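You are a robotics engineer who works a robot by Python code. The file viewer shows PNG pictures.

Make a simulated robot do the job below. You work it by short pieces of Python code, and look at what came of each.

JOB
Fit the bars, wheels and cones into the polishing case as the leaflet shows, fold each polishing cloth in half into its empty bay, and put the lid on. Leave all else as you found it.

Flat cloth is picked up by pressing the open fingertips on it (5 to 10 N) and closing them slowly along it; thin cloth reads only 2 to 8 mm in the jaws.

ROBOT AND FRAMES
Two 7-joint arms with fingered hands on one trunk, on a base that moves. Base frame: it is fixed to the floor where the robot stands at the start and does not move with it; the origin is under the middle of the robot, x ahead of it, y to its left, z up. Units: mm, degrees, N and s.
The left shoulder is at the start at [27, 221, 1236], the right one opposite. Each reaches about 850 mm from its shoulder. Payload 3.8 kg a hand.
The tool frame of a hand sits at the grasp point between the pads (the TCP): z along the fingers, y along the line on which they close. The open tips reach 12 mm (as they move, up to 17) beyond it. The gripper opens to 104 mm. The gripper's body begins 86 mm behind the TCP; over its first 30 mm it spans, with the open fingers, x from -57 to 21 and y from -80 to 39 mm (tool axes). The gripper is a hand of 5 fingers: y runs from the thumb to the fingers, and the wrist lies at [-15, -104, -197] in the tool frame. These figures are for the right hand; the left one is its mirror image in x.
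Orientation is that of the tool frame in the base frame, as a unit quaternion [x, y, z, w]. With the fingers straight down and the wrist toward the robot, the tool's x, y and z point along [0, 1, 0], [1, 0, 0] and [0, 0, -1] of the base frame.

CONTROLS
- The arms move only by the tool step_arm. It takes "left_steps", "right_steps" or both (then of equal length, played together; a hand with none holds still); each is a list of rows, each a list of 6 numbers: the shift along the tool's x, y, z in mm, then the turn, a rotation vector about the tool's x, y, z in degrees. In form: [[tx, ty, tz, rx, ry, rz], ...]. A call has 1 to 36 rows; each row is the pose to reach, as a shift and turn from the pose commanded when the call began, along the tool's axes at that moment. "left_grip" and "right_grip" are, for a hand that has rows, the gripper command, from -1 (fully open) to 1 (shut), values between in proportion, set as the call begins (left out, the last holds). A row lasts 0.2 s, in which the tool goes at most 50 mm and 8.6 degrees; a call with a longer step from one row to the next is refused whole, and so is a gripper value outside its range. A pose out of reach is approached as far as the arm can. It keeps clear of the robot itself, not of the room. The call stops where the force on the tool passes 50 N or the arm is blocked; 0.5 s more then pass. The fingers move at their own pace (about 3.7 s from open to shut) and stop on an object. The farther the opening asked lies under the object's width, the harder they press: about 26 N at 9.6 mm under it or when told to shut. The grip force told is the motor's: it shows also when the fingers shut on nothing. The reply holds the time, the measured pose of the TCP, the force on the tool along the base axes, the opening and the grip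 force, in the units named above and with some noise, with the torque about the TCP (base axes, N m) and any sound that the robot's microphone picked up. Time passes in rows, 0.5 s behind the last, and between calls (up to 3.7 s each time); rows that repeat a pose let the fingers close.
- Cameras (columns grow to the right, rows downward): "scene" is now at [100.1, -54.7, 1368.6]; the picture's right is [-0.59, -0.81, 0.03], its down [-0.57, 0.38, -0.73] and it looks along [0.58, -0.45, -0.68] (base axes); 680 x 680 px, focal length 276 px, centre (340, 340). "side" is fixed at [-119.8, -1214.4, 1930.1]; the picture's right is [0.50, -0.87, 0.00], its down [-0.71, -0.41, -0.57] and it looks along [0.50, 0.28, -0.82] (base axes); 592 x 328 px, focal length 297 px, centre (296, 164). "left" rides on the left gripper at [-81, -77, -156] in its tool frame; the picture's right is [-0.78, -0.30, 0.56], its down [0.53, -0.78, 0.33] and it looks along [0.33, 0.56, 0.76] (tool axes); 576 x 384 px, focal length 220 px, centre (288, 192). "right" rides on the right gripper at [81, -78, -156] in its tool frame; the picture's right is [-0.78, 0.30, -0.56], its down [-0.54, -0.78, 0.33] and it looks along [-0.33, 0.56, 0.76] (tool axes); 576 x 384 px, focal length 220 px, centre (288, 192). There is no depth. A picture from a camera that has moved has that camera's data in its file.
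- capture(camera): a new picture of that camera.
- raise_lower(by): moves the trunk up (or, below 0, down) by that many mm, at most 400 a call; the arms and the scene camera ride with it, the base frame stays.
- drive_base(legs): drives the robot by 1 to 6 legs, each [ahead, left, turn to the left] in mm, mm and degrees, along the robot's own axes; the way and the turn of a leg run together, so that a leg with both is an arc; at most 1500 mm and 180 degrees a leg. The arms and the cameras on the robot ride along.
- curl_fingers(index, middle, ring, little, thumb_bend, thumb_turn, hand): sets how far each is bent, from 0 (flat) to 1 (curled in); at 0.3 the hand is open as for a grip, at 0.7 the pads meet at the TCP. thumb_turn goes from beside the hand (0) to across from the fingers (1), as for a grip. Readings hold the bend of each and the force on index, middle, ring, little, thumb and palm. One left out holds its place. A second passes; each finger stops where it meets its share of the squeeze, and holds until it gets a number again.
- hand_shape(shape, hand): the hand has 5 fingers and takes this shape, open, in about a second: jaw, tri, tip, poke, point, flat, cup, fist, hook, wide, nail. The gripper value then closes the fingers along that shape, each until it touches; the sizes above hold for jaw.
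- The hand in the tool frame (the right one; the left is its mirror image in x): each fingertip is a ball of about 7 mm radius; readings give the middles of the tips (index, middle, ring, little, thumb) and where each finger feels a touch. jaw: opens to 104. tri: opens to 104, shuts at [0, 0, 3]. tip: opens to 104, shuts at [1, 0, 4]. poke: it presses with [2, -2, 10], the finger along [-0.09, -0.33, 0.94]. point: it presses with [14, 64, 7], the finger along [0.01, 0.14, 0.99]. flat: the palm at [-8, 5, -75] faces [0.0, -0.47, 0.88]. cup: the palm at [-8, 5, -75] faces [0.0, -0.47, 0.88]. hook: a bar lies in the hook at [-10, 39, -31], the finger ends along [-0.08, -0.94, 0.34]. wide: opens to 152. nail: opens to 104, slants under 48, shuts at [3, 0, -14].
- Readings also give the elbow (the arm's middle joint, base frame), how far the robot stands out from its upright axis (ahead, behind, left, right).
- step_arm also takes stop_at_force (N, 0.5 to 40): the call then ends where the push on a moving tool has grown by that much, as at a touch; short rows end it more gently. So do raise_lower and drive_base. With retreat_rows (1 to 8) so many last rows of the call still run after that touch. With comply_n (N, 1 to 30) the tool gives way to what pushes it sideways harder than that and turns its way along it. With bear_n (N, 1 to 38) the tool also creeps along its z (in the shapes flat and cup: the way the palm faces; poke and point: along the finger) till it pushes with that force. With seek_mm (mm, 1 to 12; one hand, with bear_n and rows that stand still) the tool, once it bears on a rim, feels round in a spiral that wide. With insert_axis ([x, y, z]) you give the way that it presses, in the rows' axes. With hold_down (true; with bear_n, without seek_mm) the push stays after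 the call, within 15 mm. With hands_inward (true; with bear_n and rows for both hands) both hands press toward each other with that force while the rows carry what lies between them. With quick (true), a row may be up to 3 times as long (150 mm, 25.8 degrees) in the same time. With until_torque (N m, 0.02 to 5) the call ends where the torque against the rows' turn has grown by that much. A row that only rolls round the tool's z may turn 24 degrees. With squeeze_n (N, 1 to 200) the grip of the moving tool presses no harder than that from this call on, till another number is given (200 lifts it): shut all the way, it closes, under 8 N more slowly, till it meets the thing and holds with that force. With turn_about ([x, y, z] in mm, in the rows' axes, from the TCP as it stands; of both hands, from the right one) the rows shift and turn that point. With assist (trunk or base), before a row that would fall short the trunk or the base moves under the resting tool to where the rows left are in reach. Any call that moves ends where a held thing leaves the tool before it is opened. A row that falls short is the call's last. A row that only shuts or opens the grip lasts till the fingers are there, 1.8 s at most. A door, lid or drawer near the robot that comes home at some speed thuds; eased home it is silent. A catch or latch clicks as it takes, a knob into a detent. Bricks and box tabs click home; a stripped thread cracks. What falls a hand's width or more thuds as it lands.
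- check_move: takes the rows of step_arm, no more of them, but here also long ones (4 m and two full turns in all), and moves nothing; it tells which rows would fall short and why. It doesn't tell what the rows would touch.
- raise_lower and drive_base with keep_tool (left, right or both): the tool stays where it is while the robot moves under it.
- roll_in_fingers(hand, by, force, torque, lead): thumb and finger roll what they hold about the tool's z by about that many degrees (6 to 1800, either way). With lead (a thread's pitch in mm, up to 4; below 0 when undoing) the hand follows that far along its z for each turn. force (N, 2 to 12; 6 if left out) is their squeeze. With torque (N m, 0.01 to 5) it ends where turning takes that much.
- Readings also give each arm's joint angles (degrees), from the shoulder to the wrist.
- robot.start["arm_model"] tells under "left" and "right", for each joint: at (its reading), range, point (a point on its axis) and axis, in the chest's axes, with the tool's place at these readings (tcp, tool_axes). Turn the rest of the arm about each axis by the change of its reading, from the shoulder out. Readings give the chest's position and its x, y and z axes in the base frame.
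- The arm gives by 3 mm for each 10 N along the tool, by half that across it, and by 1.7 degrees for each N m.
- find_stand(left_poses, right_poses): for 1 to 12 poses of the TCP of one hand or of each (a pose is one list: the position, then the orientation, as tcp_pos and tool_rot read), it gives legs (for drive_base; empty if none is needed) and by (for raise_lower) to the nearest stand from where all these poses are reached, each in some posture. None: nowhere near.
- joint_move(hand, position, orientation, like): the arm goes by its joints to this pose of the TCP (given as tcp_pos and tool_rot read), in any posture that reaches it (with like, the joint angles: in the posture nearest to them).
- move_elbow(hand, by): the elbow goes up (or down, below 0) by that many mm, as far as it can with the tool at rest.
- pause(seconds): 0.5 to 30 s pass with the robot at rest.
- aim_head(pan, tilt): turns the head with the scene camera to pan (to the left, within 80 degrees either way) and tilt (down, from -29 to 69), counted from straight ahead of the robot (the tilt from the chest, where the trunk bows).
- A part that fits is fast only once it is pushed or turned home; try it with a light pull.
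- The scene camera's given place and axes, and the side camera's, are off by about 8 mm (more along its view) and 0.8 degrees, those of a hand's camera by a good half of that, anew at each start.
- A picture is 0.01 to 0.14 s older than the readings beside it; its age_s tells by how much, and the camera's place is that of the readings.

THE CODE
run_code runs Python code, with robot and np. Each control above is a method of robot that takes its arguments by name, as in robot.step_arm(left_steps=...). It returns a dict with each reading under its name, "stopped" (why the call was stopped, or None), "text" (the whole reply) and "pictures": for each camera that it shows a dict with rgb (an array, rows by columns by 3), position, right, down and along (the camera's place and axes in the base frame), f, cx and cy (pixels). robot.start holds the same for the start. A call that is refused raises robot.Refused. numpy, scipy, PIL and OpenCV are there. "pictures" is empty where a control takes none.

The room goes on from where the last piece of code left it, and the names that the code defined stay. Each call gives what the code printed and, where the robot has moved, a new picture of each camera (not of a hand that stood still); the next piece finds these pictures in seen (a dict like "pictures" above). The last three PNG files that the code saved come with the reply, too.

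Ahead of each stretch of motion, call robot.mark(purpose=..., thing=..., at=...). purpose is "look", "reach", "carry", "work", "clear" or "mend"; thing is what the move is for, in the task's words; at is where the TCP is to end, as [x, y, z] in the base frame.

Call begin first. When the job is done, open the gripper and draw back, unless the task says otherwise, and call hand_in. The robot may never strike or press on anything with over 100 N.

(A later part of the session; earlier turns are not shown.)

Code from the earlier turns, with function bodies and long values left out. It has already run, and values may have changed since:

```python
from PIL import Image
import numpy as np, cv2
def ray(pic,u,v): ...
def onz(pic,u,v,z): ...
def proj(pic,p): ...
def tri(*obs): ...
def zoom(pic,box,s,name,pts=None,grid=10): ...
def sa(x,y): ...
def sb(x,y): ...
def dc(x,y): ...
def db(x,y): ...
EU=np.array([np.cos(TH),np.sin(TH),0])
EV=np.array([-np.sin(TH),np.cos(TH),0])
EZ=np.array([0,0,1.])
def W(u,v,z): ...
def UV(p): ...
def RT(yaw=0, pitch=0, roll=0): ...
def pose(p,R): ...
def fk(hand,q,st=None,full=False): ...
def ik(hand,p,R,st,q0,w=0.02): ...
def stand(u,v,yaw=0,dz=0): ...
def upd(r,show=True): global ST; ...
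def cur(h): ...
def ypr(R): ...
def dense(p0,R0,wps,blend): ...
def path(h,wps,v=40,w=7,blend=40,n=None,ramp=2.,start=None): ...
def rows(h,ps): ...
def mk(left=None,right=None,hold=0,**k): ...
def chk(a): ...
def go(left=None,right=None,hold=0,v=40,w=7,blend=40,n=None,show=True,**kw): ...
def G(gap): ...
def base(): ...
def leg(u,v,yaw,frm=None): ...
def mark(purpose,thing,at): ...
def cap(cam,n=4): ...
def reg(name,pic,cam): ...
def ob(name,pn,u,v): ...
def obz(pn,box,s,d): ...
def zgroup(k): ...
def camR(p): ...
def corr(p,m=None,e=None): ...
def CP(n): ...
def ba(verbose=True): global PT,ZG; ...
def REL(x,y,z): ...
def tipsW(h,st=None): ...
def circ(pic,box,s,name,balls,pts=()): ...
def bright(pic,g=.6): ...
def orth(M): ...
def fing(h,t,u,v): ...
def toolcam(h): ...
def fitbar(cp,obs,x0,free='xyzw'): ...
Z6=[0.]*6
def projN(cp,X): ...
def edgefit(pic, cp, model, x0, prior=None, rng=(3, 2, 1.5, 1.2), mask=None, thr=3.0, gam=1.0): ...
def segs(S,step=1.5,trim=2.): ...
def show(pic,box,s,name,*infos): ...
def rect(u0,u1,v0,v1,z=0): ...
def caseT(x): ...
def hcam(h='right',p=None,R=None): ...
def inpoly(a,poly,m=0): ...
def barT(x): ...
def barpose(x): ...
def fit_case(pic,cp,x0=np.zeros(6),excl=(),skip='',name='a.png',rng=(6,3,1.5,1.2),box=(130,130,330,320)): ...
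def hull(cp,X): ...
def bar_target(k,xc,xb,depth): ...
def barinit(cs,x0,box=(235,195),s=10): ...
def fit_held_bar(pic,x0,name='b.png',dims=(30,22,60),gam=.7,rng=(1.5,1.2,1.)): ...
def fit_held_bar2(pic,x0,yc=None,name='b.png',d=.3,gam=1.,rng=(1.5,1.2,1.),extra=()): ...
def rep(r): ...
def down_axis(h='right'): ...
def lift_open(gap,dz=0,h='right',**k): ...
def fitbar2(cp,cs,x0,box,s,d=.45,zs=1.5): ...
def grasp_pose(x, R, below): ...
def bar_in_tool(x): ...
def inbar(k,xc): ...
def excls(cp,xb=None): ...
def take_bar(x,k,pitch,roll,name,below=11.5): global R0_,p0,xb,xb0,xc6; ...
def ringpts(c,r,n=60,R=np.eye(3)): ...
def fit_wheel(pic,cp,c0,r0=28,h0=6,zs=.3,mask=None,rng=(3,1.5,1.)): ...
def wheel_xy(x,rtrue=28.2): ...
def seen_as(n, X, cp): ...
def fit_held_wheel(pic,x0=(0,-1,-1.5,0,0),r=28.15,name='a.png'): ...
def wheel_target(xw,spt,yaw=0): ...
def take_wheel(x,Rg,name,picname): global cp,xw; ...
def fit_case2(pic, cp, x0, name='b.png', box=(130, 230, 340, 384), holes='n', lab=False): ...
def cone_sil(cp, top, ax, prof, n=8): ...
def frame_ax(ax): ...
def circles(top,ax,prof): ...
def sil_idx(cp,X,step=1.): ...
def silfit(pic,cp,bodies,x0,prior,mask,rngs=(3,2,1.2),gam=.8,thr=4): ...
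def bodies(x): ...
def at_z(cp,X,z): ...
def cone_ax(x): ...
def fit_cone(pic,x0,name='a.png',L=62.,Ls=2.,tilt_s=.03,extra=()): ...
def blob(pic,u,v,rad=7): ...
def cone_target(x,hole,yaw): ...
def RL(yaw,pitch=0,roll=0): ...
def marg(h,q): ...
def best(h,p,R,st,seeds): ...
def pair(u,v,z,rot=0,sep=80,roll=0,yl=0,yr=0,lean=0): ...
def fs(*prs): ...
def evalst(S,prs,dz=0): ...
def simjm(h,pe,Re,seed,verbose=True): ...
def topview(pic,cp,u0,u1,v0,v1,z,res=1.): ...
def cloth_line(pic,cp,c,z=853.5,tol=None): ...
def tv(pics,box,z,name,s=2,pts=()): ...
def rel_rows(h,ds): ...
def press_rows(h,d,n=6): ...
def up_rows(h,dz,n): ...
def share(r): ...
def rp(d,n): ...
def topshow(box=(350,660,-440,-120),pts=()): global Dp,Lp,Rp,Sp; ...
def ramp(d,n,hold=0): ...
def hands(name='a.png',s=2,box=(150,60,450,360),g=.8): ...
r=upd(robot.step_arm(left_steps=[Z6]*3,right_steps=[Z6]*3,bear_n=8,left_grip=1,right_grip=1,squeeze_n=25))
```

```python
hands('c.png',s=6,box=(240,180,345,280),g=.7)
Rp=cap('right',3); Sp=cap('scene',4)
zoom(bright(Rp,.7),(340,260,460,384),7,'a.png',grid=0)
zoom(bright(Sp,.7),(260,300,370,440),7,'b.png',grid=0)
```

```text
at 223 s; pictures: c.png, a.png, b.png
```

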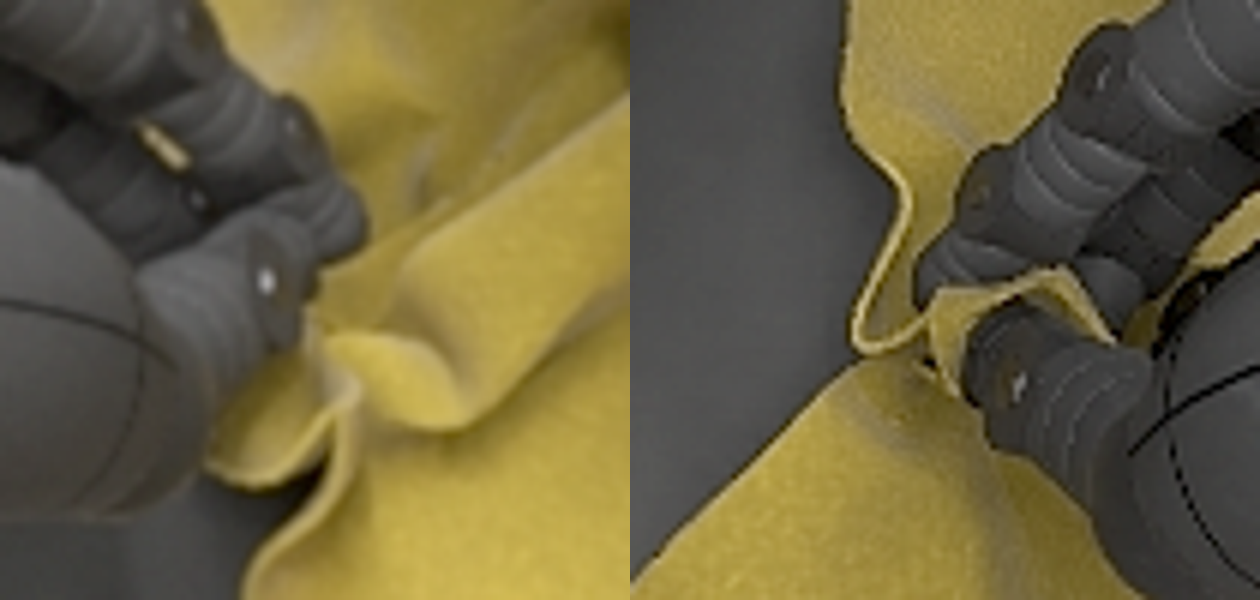

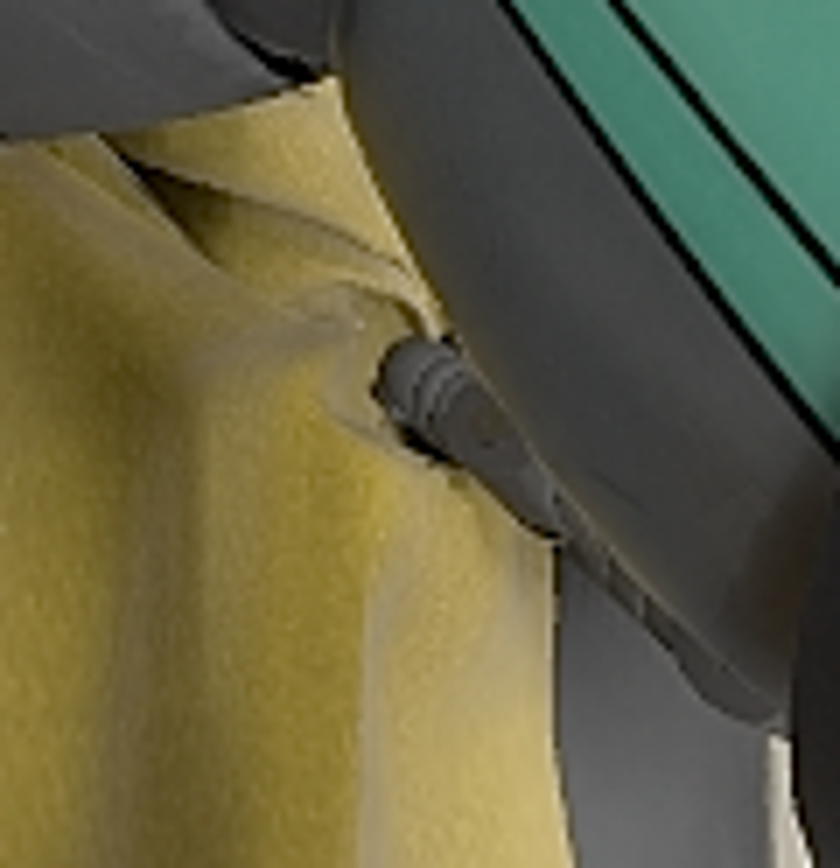

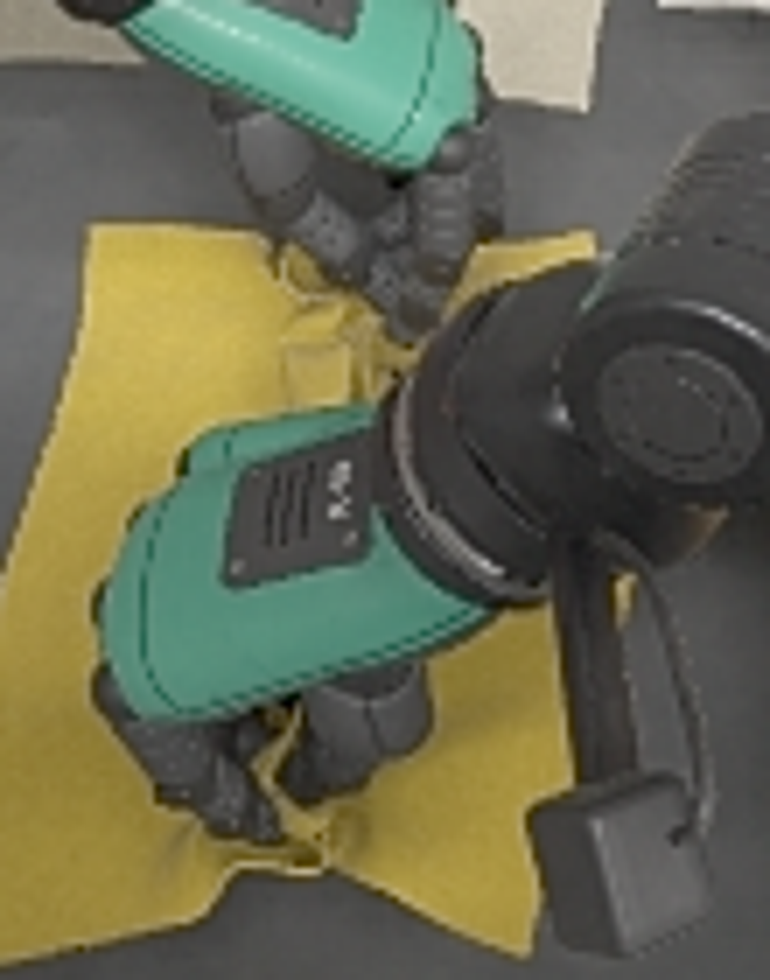

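```python
mark('carry','yellow polishing cloth',cur('right')[0]+25*EZ)
r=go(left=[(cur('left')[0]+25*EZ,cur('left')[1])],right=[(cur('right')[0]+25*EZ,cur('right')[1])],v=10)
print(r['left_fingertips'],r['right_fingertips'])
robot_s=hands('c.png',s=3,box=(200,120,400,320),g=.7)
```

```text
t 224.7 stopped: None
  left uvz [ 586.4 -323.2  886.3] ypr [-90.2  -0.4   0.3] F [0.2 0.1 0.4] gap 0.0 gf 24.9 ff [0.1, 0.0, 0.0, 0.1, 0.1, 0.1] q [ 57  45 -64  86  96 -64 -57]
  right uvz [ 414.8 -330.7  879.4] ypr [89.8 -0.4 -0.1] F [-0.2  0.2  0.1] gap 0.0 gf 24.9 ff [0.0, 0.0, 0.1, 0.1, 0.0, 0.1] q [ 49  21 -73 105  64 -64 -22]
[[-7.1, 9.6, 4.6], [11.2, 2.6, 2.0], [26.9, 2.2, 0.3], [43.0, 3.3, -11.9], [-2.3, 6.6, -2.6]] [[7.7, 5.2, 5.1], [-11.3, 6.6, 4.3], [-28.0, 0.1, 0.3], [-43.8, 1.5, -11.7], [-1.9, -1.7, 0.2]]
at 225 s; pictures: scene, right, left, side, c.png
```

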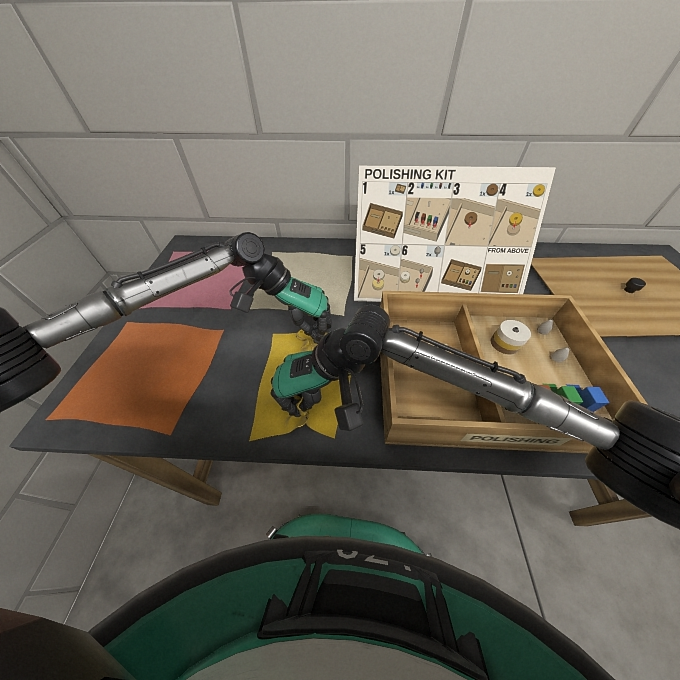

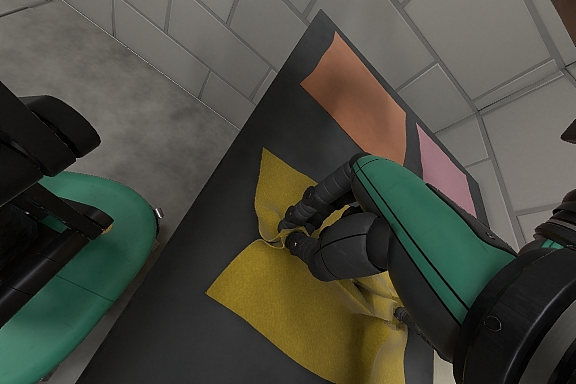

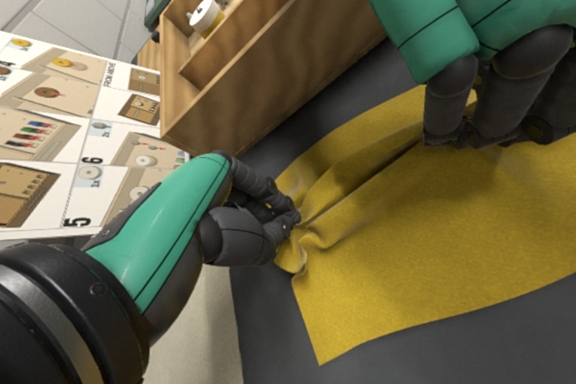

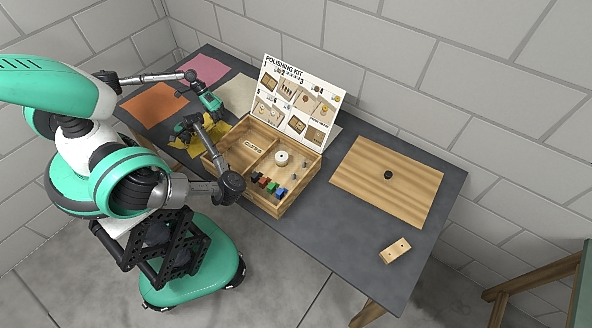

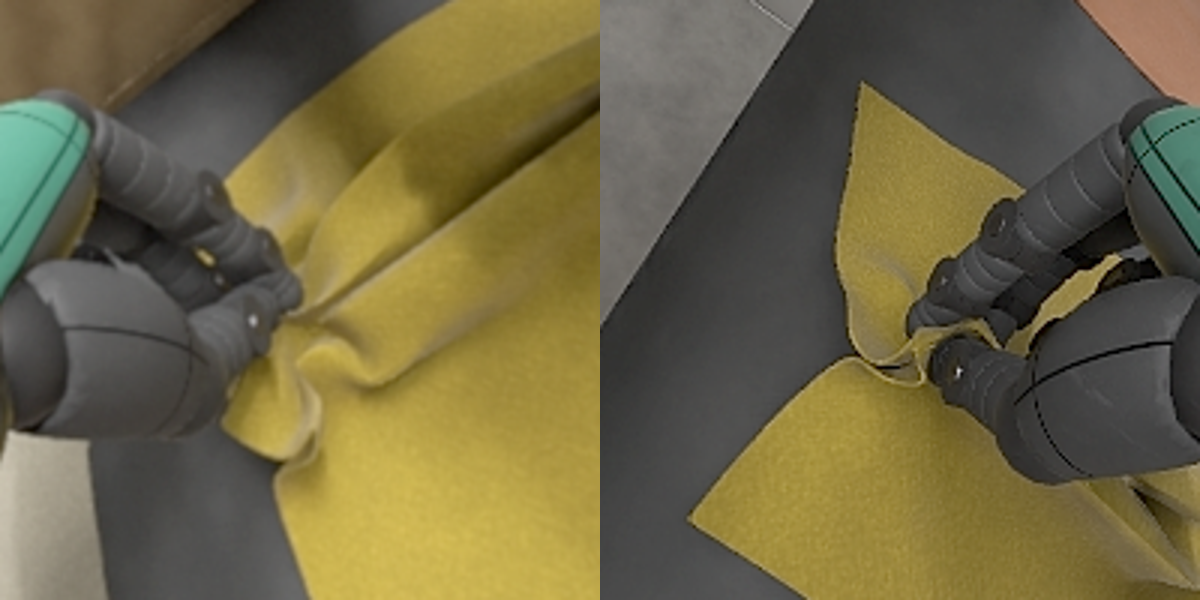

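```python
hands('c.png',s=6,box=(240,180,345,290),g=.7)
Rp=cap('right',3); Sp=cap('scene',4)
zoom(bright(Rp,.7),(320,250,460,384),6,'a.png',grid=0)
zoom(bright(Sp,.7),(240,290,370,450),6,'b.png',grid=0)
r=robot.pause(seconds=.5) if False else None
```

```text
at 225 s; pictures: c.png, a.png, b.png
```

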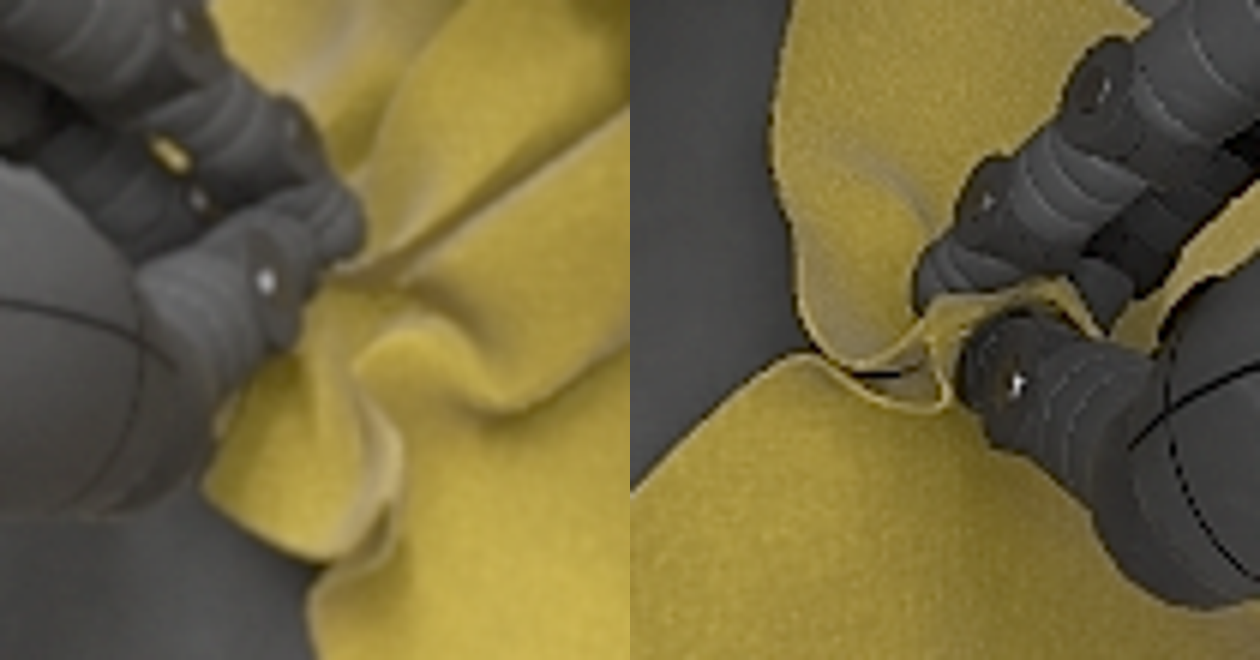

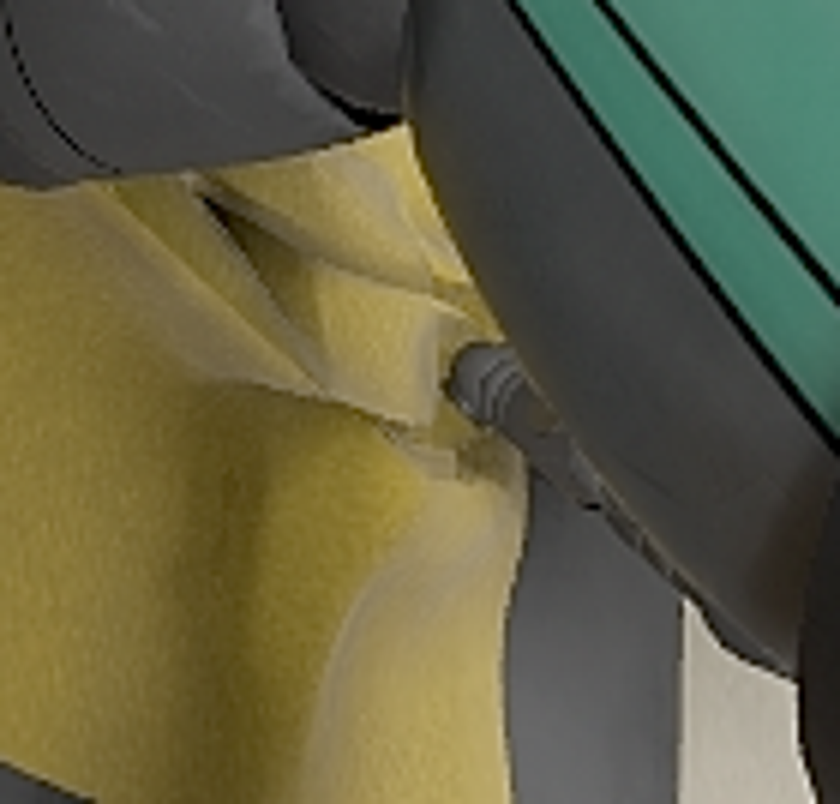

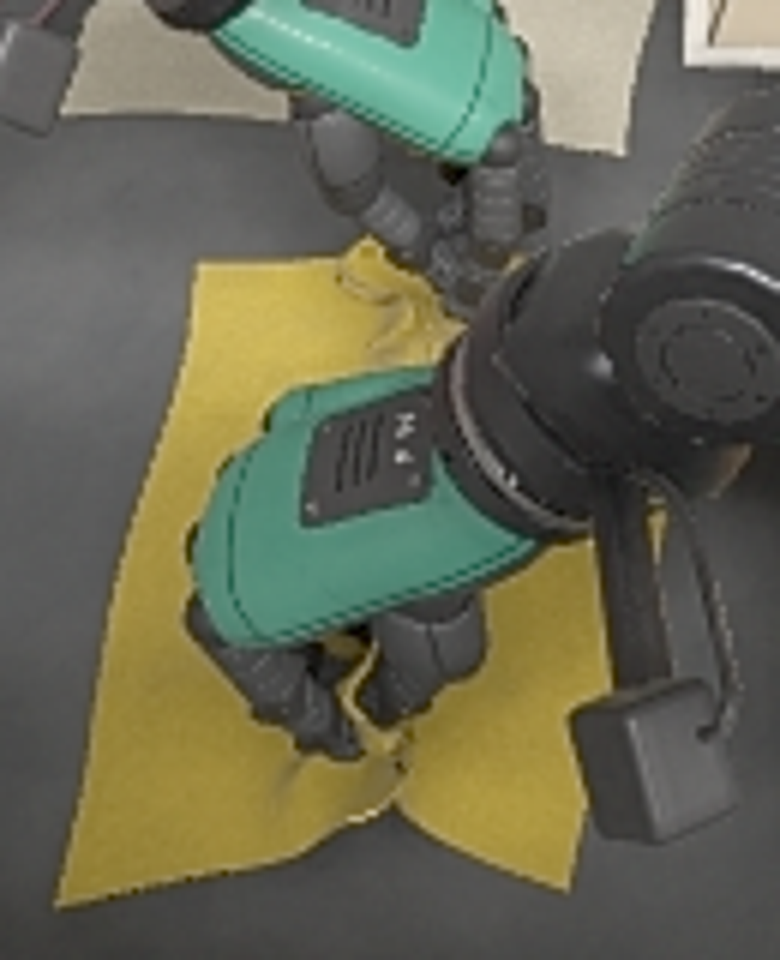

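```python
pl=(W(586.5,-326,1017),RT(-90,0,0)); pr=(W(413.5,-333,1010),RT(90,0,0))
mark('carry','yellow polishing cloth',pr[0])
a=mk(left=[pl],right=[pr],v=18); chk(a)
r=upd(robot.step_arm(**a))
print(r['left_fingertips'],r['right_fingertips'])
Sp=cap('scene',3); zoom(bright(Sp,.7),(200,200,440,460),4,'b.png',grid=0)
```

```text
10 rows: every row is in reach
left fingertips at the last pose, as now bent (base frame): [[534.0, -401.0, 1012.0], [554.0, -397.0, 1015.0], [570.0, -398.0, 1017.0], [586.0, -401.0, 1029.0], [541.0, -399.0, 1019.0]]
right fingertips at the last pose, as now bent (base frame): [[365.0, -373.0, 1005.0], [383.0, -373.0, 1006.0], [400.0, -382.0, 1010.0], [415.0, -382.0, 1022.0], [373.0, -381.0, 1010.0]]
t 227.1 stopped: None
  left uvz [ 585.9 -326.3 1016.9] ypr [-90.   -0.1   0. ] F [0.5 0.3 0.8] gap 0.0 gf 24.8 ff [0.1, 0.0, 0.1, 0.1, 0.0, 0.0] q [ 67  48 -60  93 100 -75 -46]
  right uvz [ 413.6 -333.  1009.8] ypr [89.9  0.3 -0. ] F [-0.2  0.1  0. ] gap 0.0 gf 25.4 ff [0.0, 0.0, 0.1, 0.0, 0.0, 0.0] q [ 59  19 -64 113  72 -76 -13]
[[-7.1, 9.6, 4.6], [11.2, 2.6, 2.0], [26.9, 2.2, 0.3], [43.0, 3.3, -11.9], [-2.3, 6.6, -2.6]] [[7.1, 5.8, 4.7], [-12.0, 6.6, 3.6], [-28.0, 0.1, 0.3], [-43.8, 1.5, -11.7], [-1.9, -1.7, 0.2]]
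at 228 s; pictures: scene, right, left, side, b.png
```

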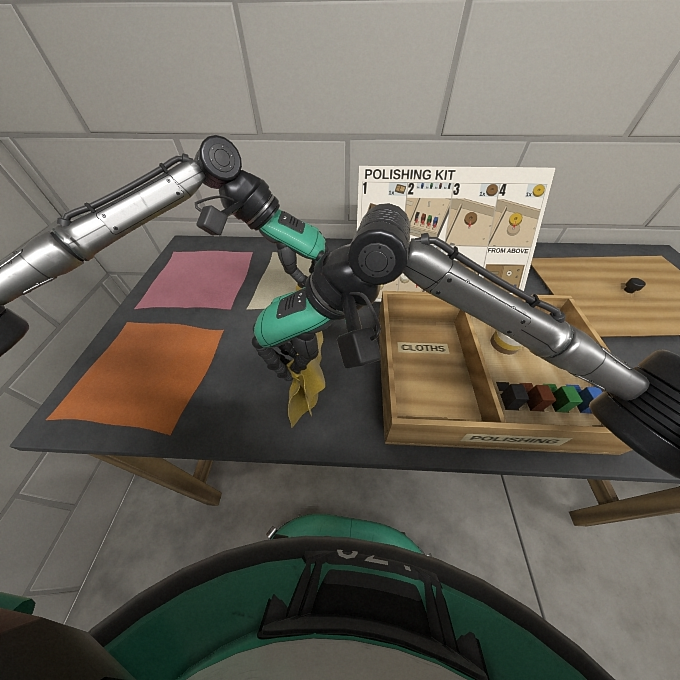

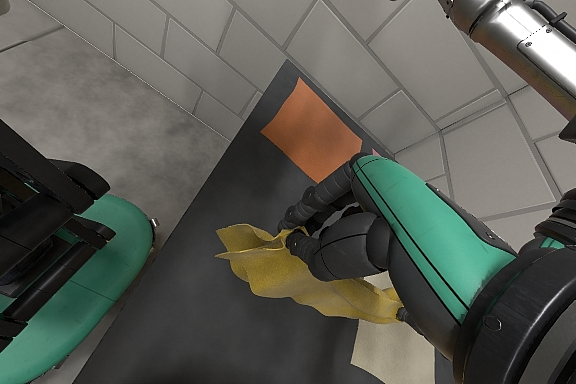

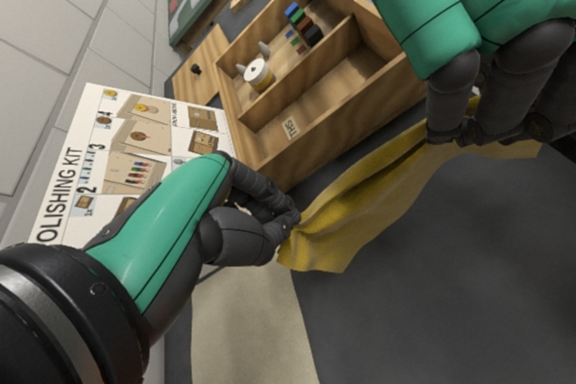

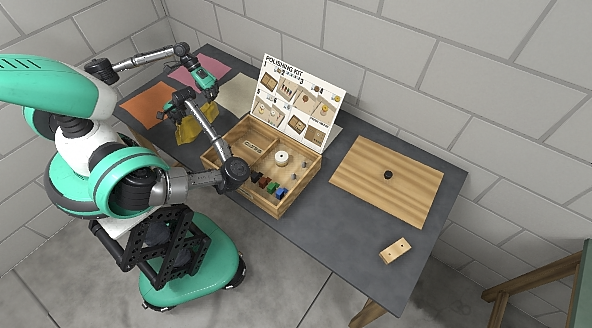

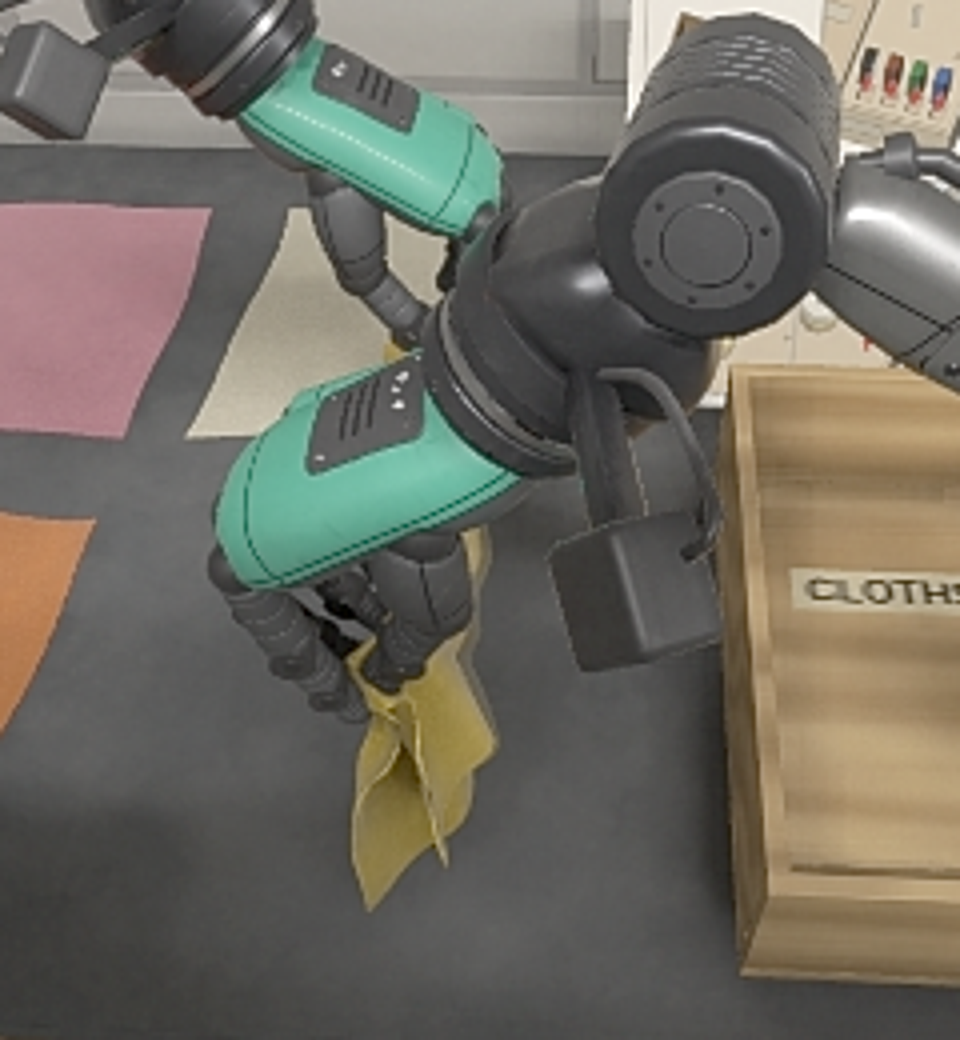

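```python
Sp=cap('scene',4); Dp=cap('side',6); Lp=cap('left',3); Rp=cap('right',3)
zoom(bright(Dp,.7),(160,85,240,160),12,'a.png',grid=10)
zoom(bright(Rp,.7),(200,200,420,340),5,'b.png',grid=10)
zoom(bright(Lp,.7),(260,90,560,290),4,'c.png',grid=10)
```

```text
at 229 s; pictures: a.png, b.png, c.png
```

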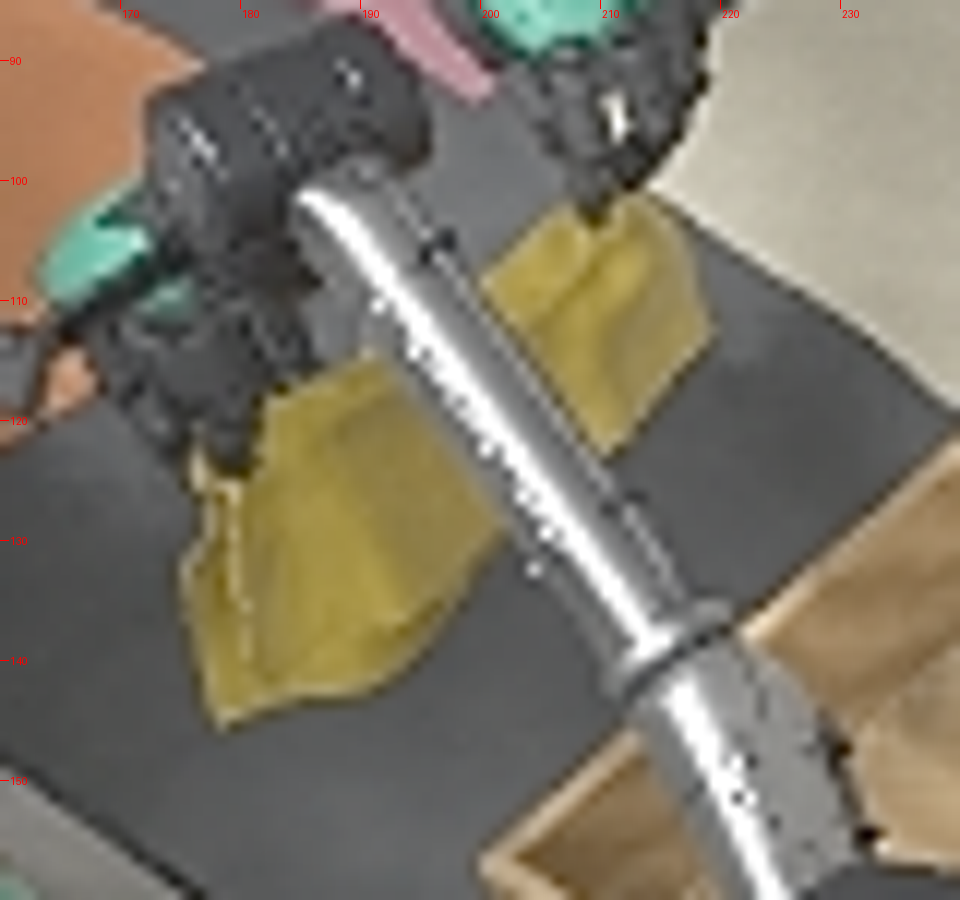

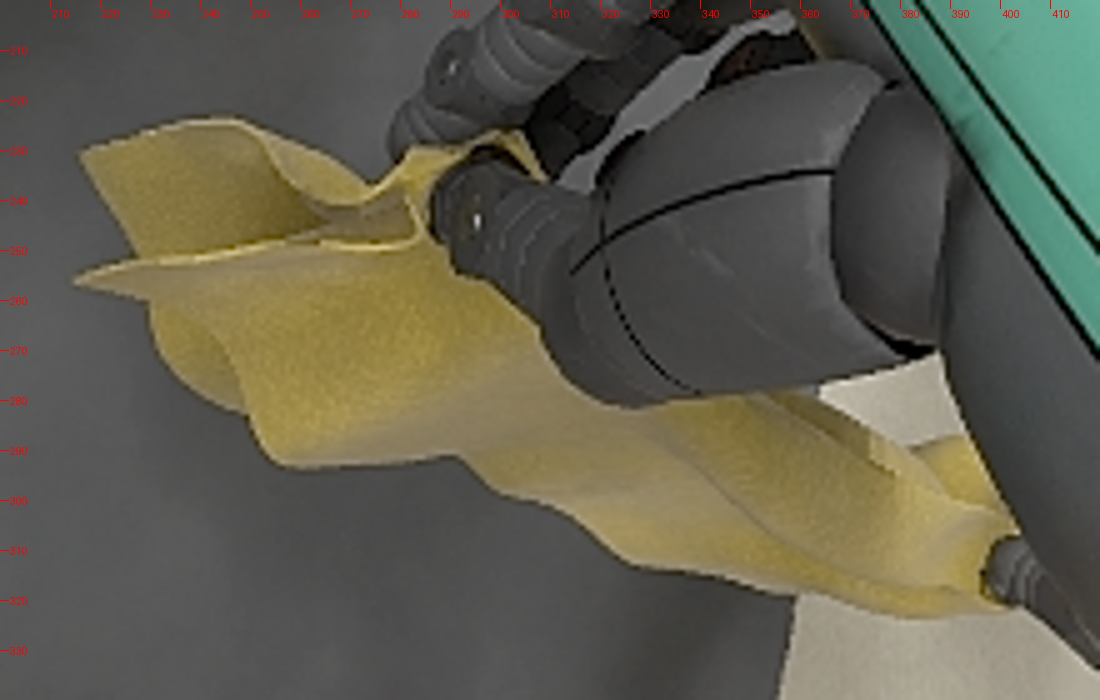

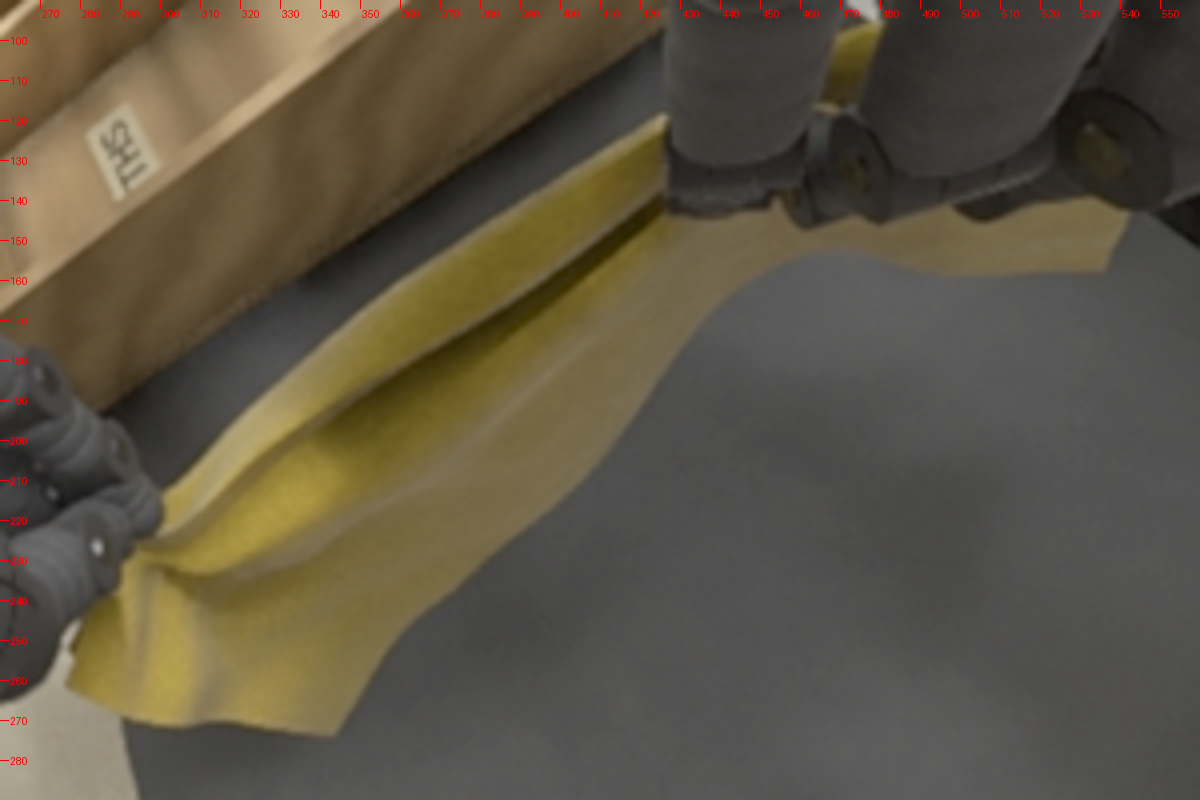

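```python
cS=corr(Sp); cD=corr(Dp); cl=hcam('left'); cr=hcam('right'); cl['position']=cl['position']-1.*EZ; cr['position']=cr['position']+6*EZ
zoom(bright(Sp,.7),(270,330,340,440),9,'a.png',grid=10)
def T(*o):
    p,e=tri(*o); print(np.round(UV(p),1),e); return p
print('near corner left flap'); T((cS,292.5,427.5),(cr,215.8,230.6),(cD,178.5,145.5),(cl,536.5,157.5))
print('near corner right flap'); T((cS,311.5,416.5),(cr,214.5,256.2),(cD,181,141))
print('far corner left flap (from left cam ray at v=-320,-326,-332)')
def onv(cp,x,y,v):
    o,d=ray(cp,x,y); a=UV(o); b=UV(o+d); t=(v-a[1])/(b[1]-a[1]); return np.round(UV(o+t*d),1)
for v in(-310,-320,-330): print(onv(cl,344,273.5,v),onv(cD,219.7,112.5,v-15), onv(cD,211,122.5,v-15))
```

```text
near corner left flap
[ 373.3 -318.9  894.1] [2.0, 1.2, 0.2, 3.0]
near corner right flap
[ 374.5 -358.8  949.5] [3.4, 1.6, 2.7]
far corner left flap (from left cam ray at v=-320,-326,-332)
[ 620.1 -310.   811.1] [ 625.1 -325.   896.2] [ 562.4 -325.   880.9]
[ 639.5 -320.   752.4] [ 618.4 -335.   907.8] [ 556.3 -335.   892.7]
[ 658.9 -330.   693.6] [ 611.6 -345.   919.4] [ 550.3 -345.   904.5]
at 229 s; pictures: a.png
```

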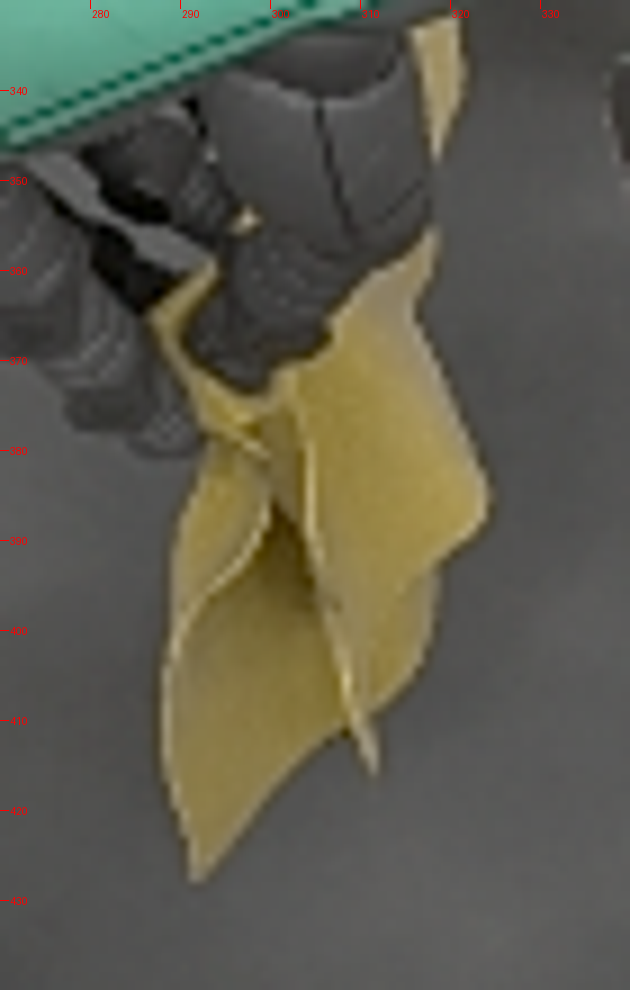

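```python
zoom(bright(Rp,.7),(205,210,315,280),11,'a.png',grid=10)
Sp8=cap('scene',8); zoom(bright(Sp8,.7),(280,355,330,435),13,'b.png',grid=10)
A=[T((cS,311.5,416.5),(cr,214.5,256.2)),T((cS,305,394),(cr,250,250)),T((cS,303,373),(cr,282,249.5))]
B=[T((cS,292.5,427.5),(cr,215.8,230.6)),T((cS,289,400),(cr,243,224)),T((cS,299,388),(cr,262,234)),T((cS,300,381),(cr,274,237)),T((cS,292,376),(cr,281,231))]
for X in(A,B): print(np.linalg.norm(np.diff(X,axis=0),axis=1))
```

```text
[ 379.9 -355.4  928.5] [0.0, 0.0]
[ 398.7 -346.2  969.1] [0.9, 0.9]
[ 409.9 -346.7 1011. ] [0.6, 0.6]
[ 373.9 -320.3  894.9] [0.8, 0.8]
[ 381.4 -327.5  977.1] [1.9, 1.9]
[ 388.2 -343.1 1008.1] [1.8, 1.8]
[ 393.9 -345.  1018.7] [2.3, 2.3]
[ 404.5 -331.6 1009.7] [0.2, 0.2]
[45.6 43.4]
[82.9 35.3 12.2 19.3]
at 229 s; pictures: a.png, b.png
```

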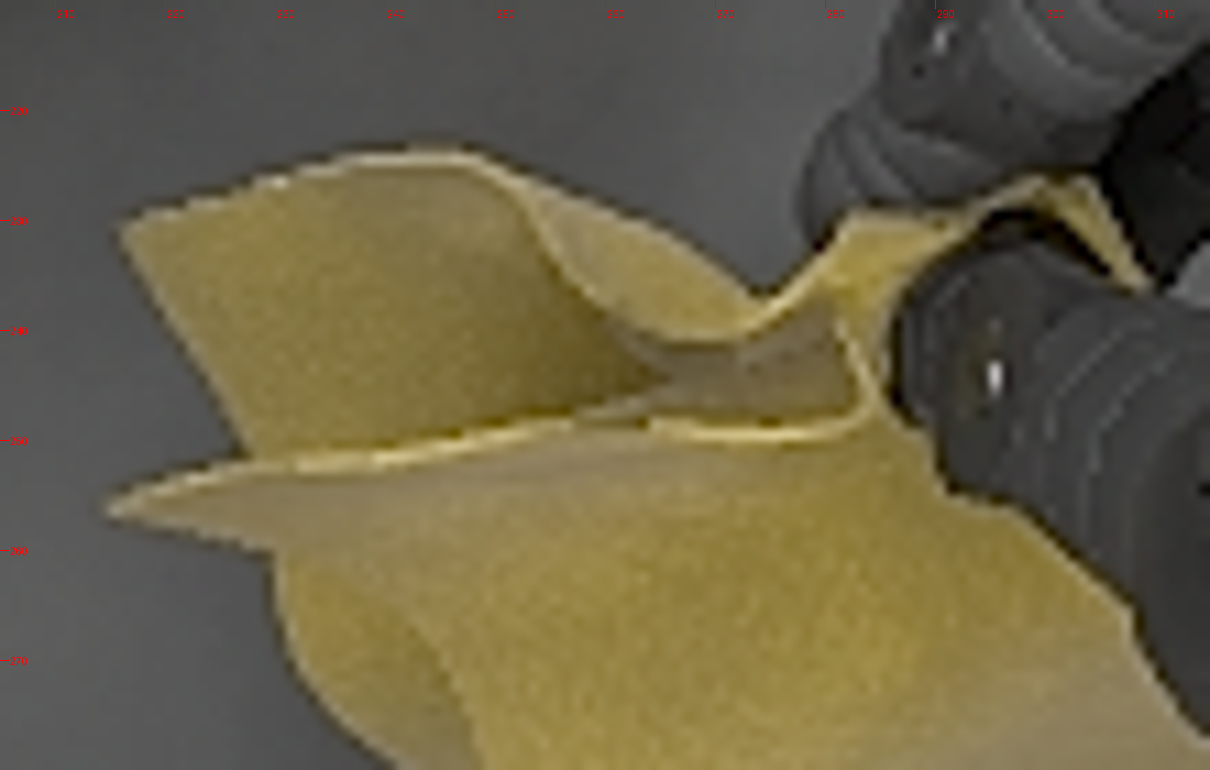

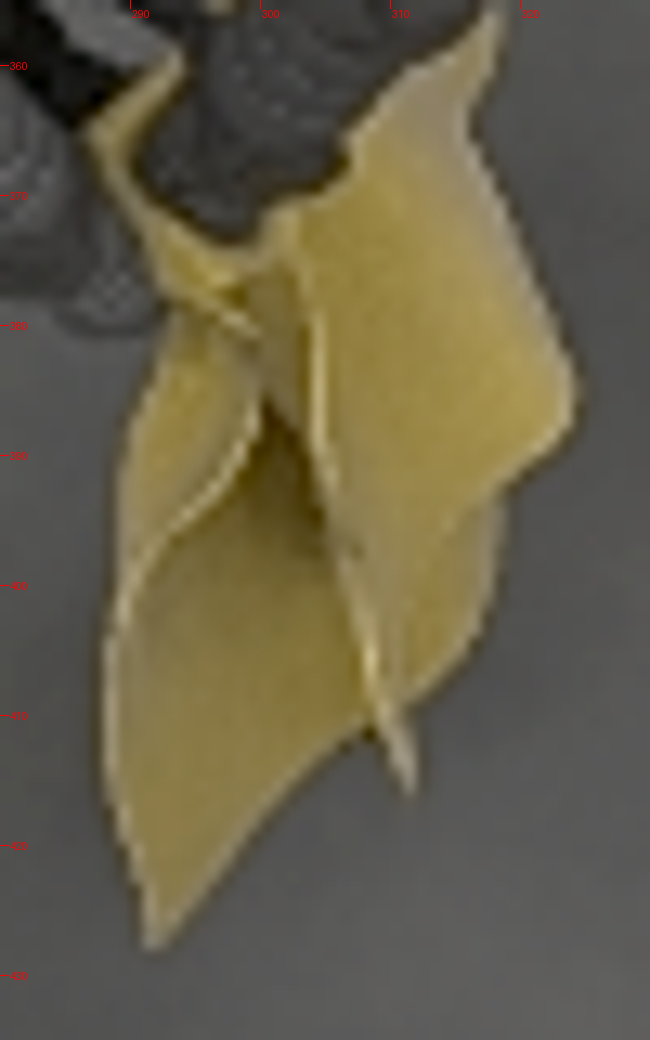

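```python
def PP(u,v,z,roll=0,lean=0,sep=86.3,rot=0,yl=0,yr=0,dv=7):
    l,r_=pair(u,v,z,rot=rot,sep=sep,roll=roll,lean=lean,yl=yl,yr=yr)
    return (l[0]+1*EZ+dv/2*EV,l[1]),(r_[0]-6*EZ-dv/2*EV,r_[1])
def LR(ws): return dict(left=[w[0] for w in ws],right=[w[1] for w in ws])
x=PP(514,-658,990,roll=12,lean=10); print(UV(x[0][0]),x[0][1][:,2]@EU,x[0][1][:,2]@EV,UV(x[1][0]))
ws=[PP(503,-370,1088,roll=3),PP(514,-650,1088,roll=12),PP(514,-658,990,roll=12)]
a=mk(**LR(ws),v=24,blend=50); r_=chk(a)
ws2=ws+[PP(514,-610,935,roll=12),PP(514,-562,890,roll=12)]
a2=mk(**LR(ws2),v=30,blend=50); r_=chk(a2)
```

```text
[ 600.3 -654.5  991. ] 0.2047530450592065 -0.17364817766693036 [ 427.7 -661.5  984. ]
21 rows: every row is in reach
left fingertips at the last pose, as now bent (base frame): [[512.0, -729.0, 985.0], [531.0, -724.0, 992.0], [546.0, -725.0, 998.0], [559.0, -729.0, 1013.0], [517.0, -727.0, 993.0]]
right fingertips at the last pose, as now bent (base frame): [[343.0, -700.0, 979.0], [361.0, -702.0, 984.0], [375.0, -710.0, 991.0], [387.0, -710.0, 1006.0], [349.0, -709.0, 986.0]]
22 rows: every row is in reach
left fingertips at the last pose, as now bent (base frame): [[523.0, -634.0, 885.0], [542.0, -629.0, 892.0], [557.0, -630.0, 897.0], [570.0, -634.0, 912.0], [528.0, -632.0, 893.0]]
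right fingertips at the last pose, as now bent (base frame): [[354.0, -605.0, 878.0], [372.0, -607.0, 883.0], [386.0, -615.0, 891.0], [398.0, -615.0, 906.0], [360.0, -614.0, 885.0]]
at 229 s; pictures: scene, side
```

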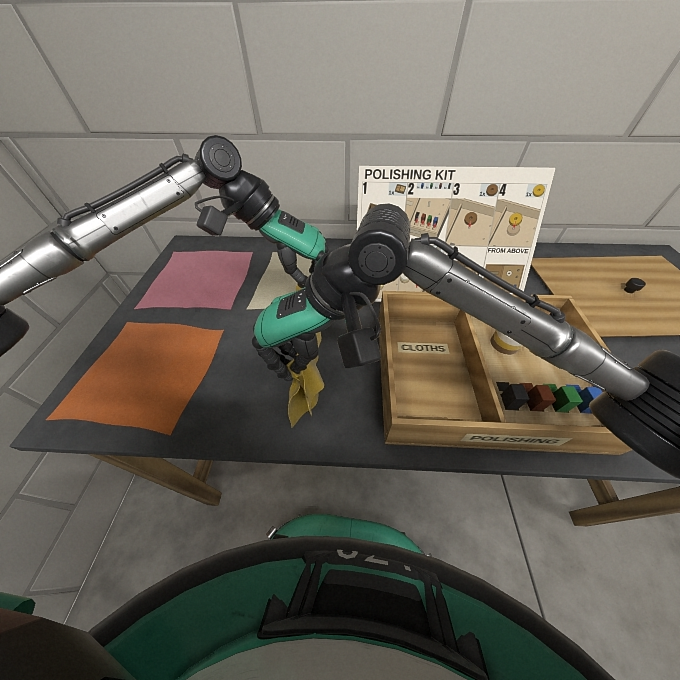

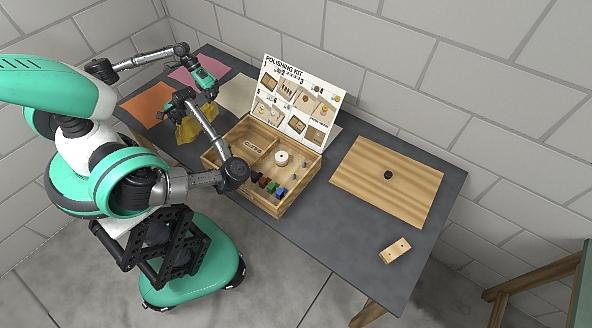

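```python
ws=[PP(503,-360,1088,roll=3),PP(514,-650,1088,roll=12),PP(514,-656,996,roll=12)]
mark('carry','yellow polishing cloth',PP(514,-562,890)[1][0])
r=go(**LR(ws),v=22,blend=45)
Sp=cap('scene',3); Dp=cap('side',4); Lp=cap('left',2); Rp=cap('right',2)
zoom(bright(Sp,.7),(370,230,610,470),4,'b.png',grid=0); zoom(bright(Dp,.7),(200,90,330,220),7,'a.png',grid=0)
```

```text
t 233.4 stopped: None
  left uvz [ 600.7 -652.7  997.7] ypr [-90.1   0.1 -12.2] F [0.6 0.3 0.9] gap 0.0 gf 24.5 ff [0.0, 0.0, 0.0, 0.0, 0.0, 0.1] q [ 85  -1 -86  61  86 -52 -30]
  right uvz [ 428.  -660.   990.6] ypr [90.  -0.3 12. ] F [-0.1 -0.1  0. ] gap 0.0 gf 25.4 ff [0.0, 0.0, 0.0, 0.1, 0.0, 0.1] q [ 26  81 -30 126 106 -62 -66]
at 234 s; pictures: scene, right, left, side, b.png, a.png
```

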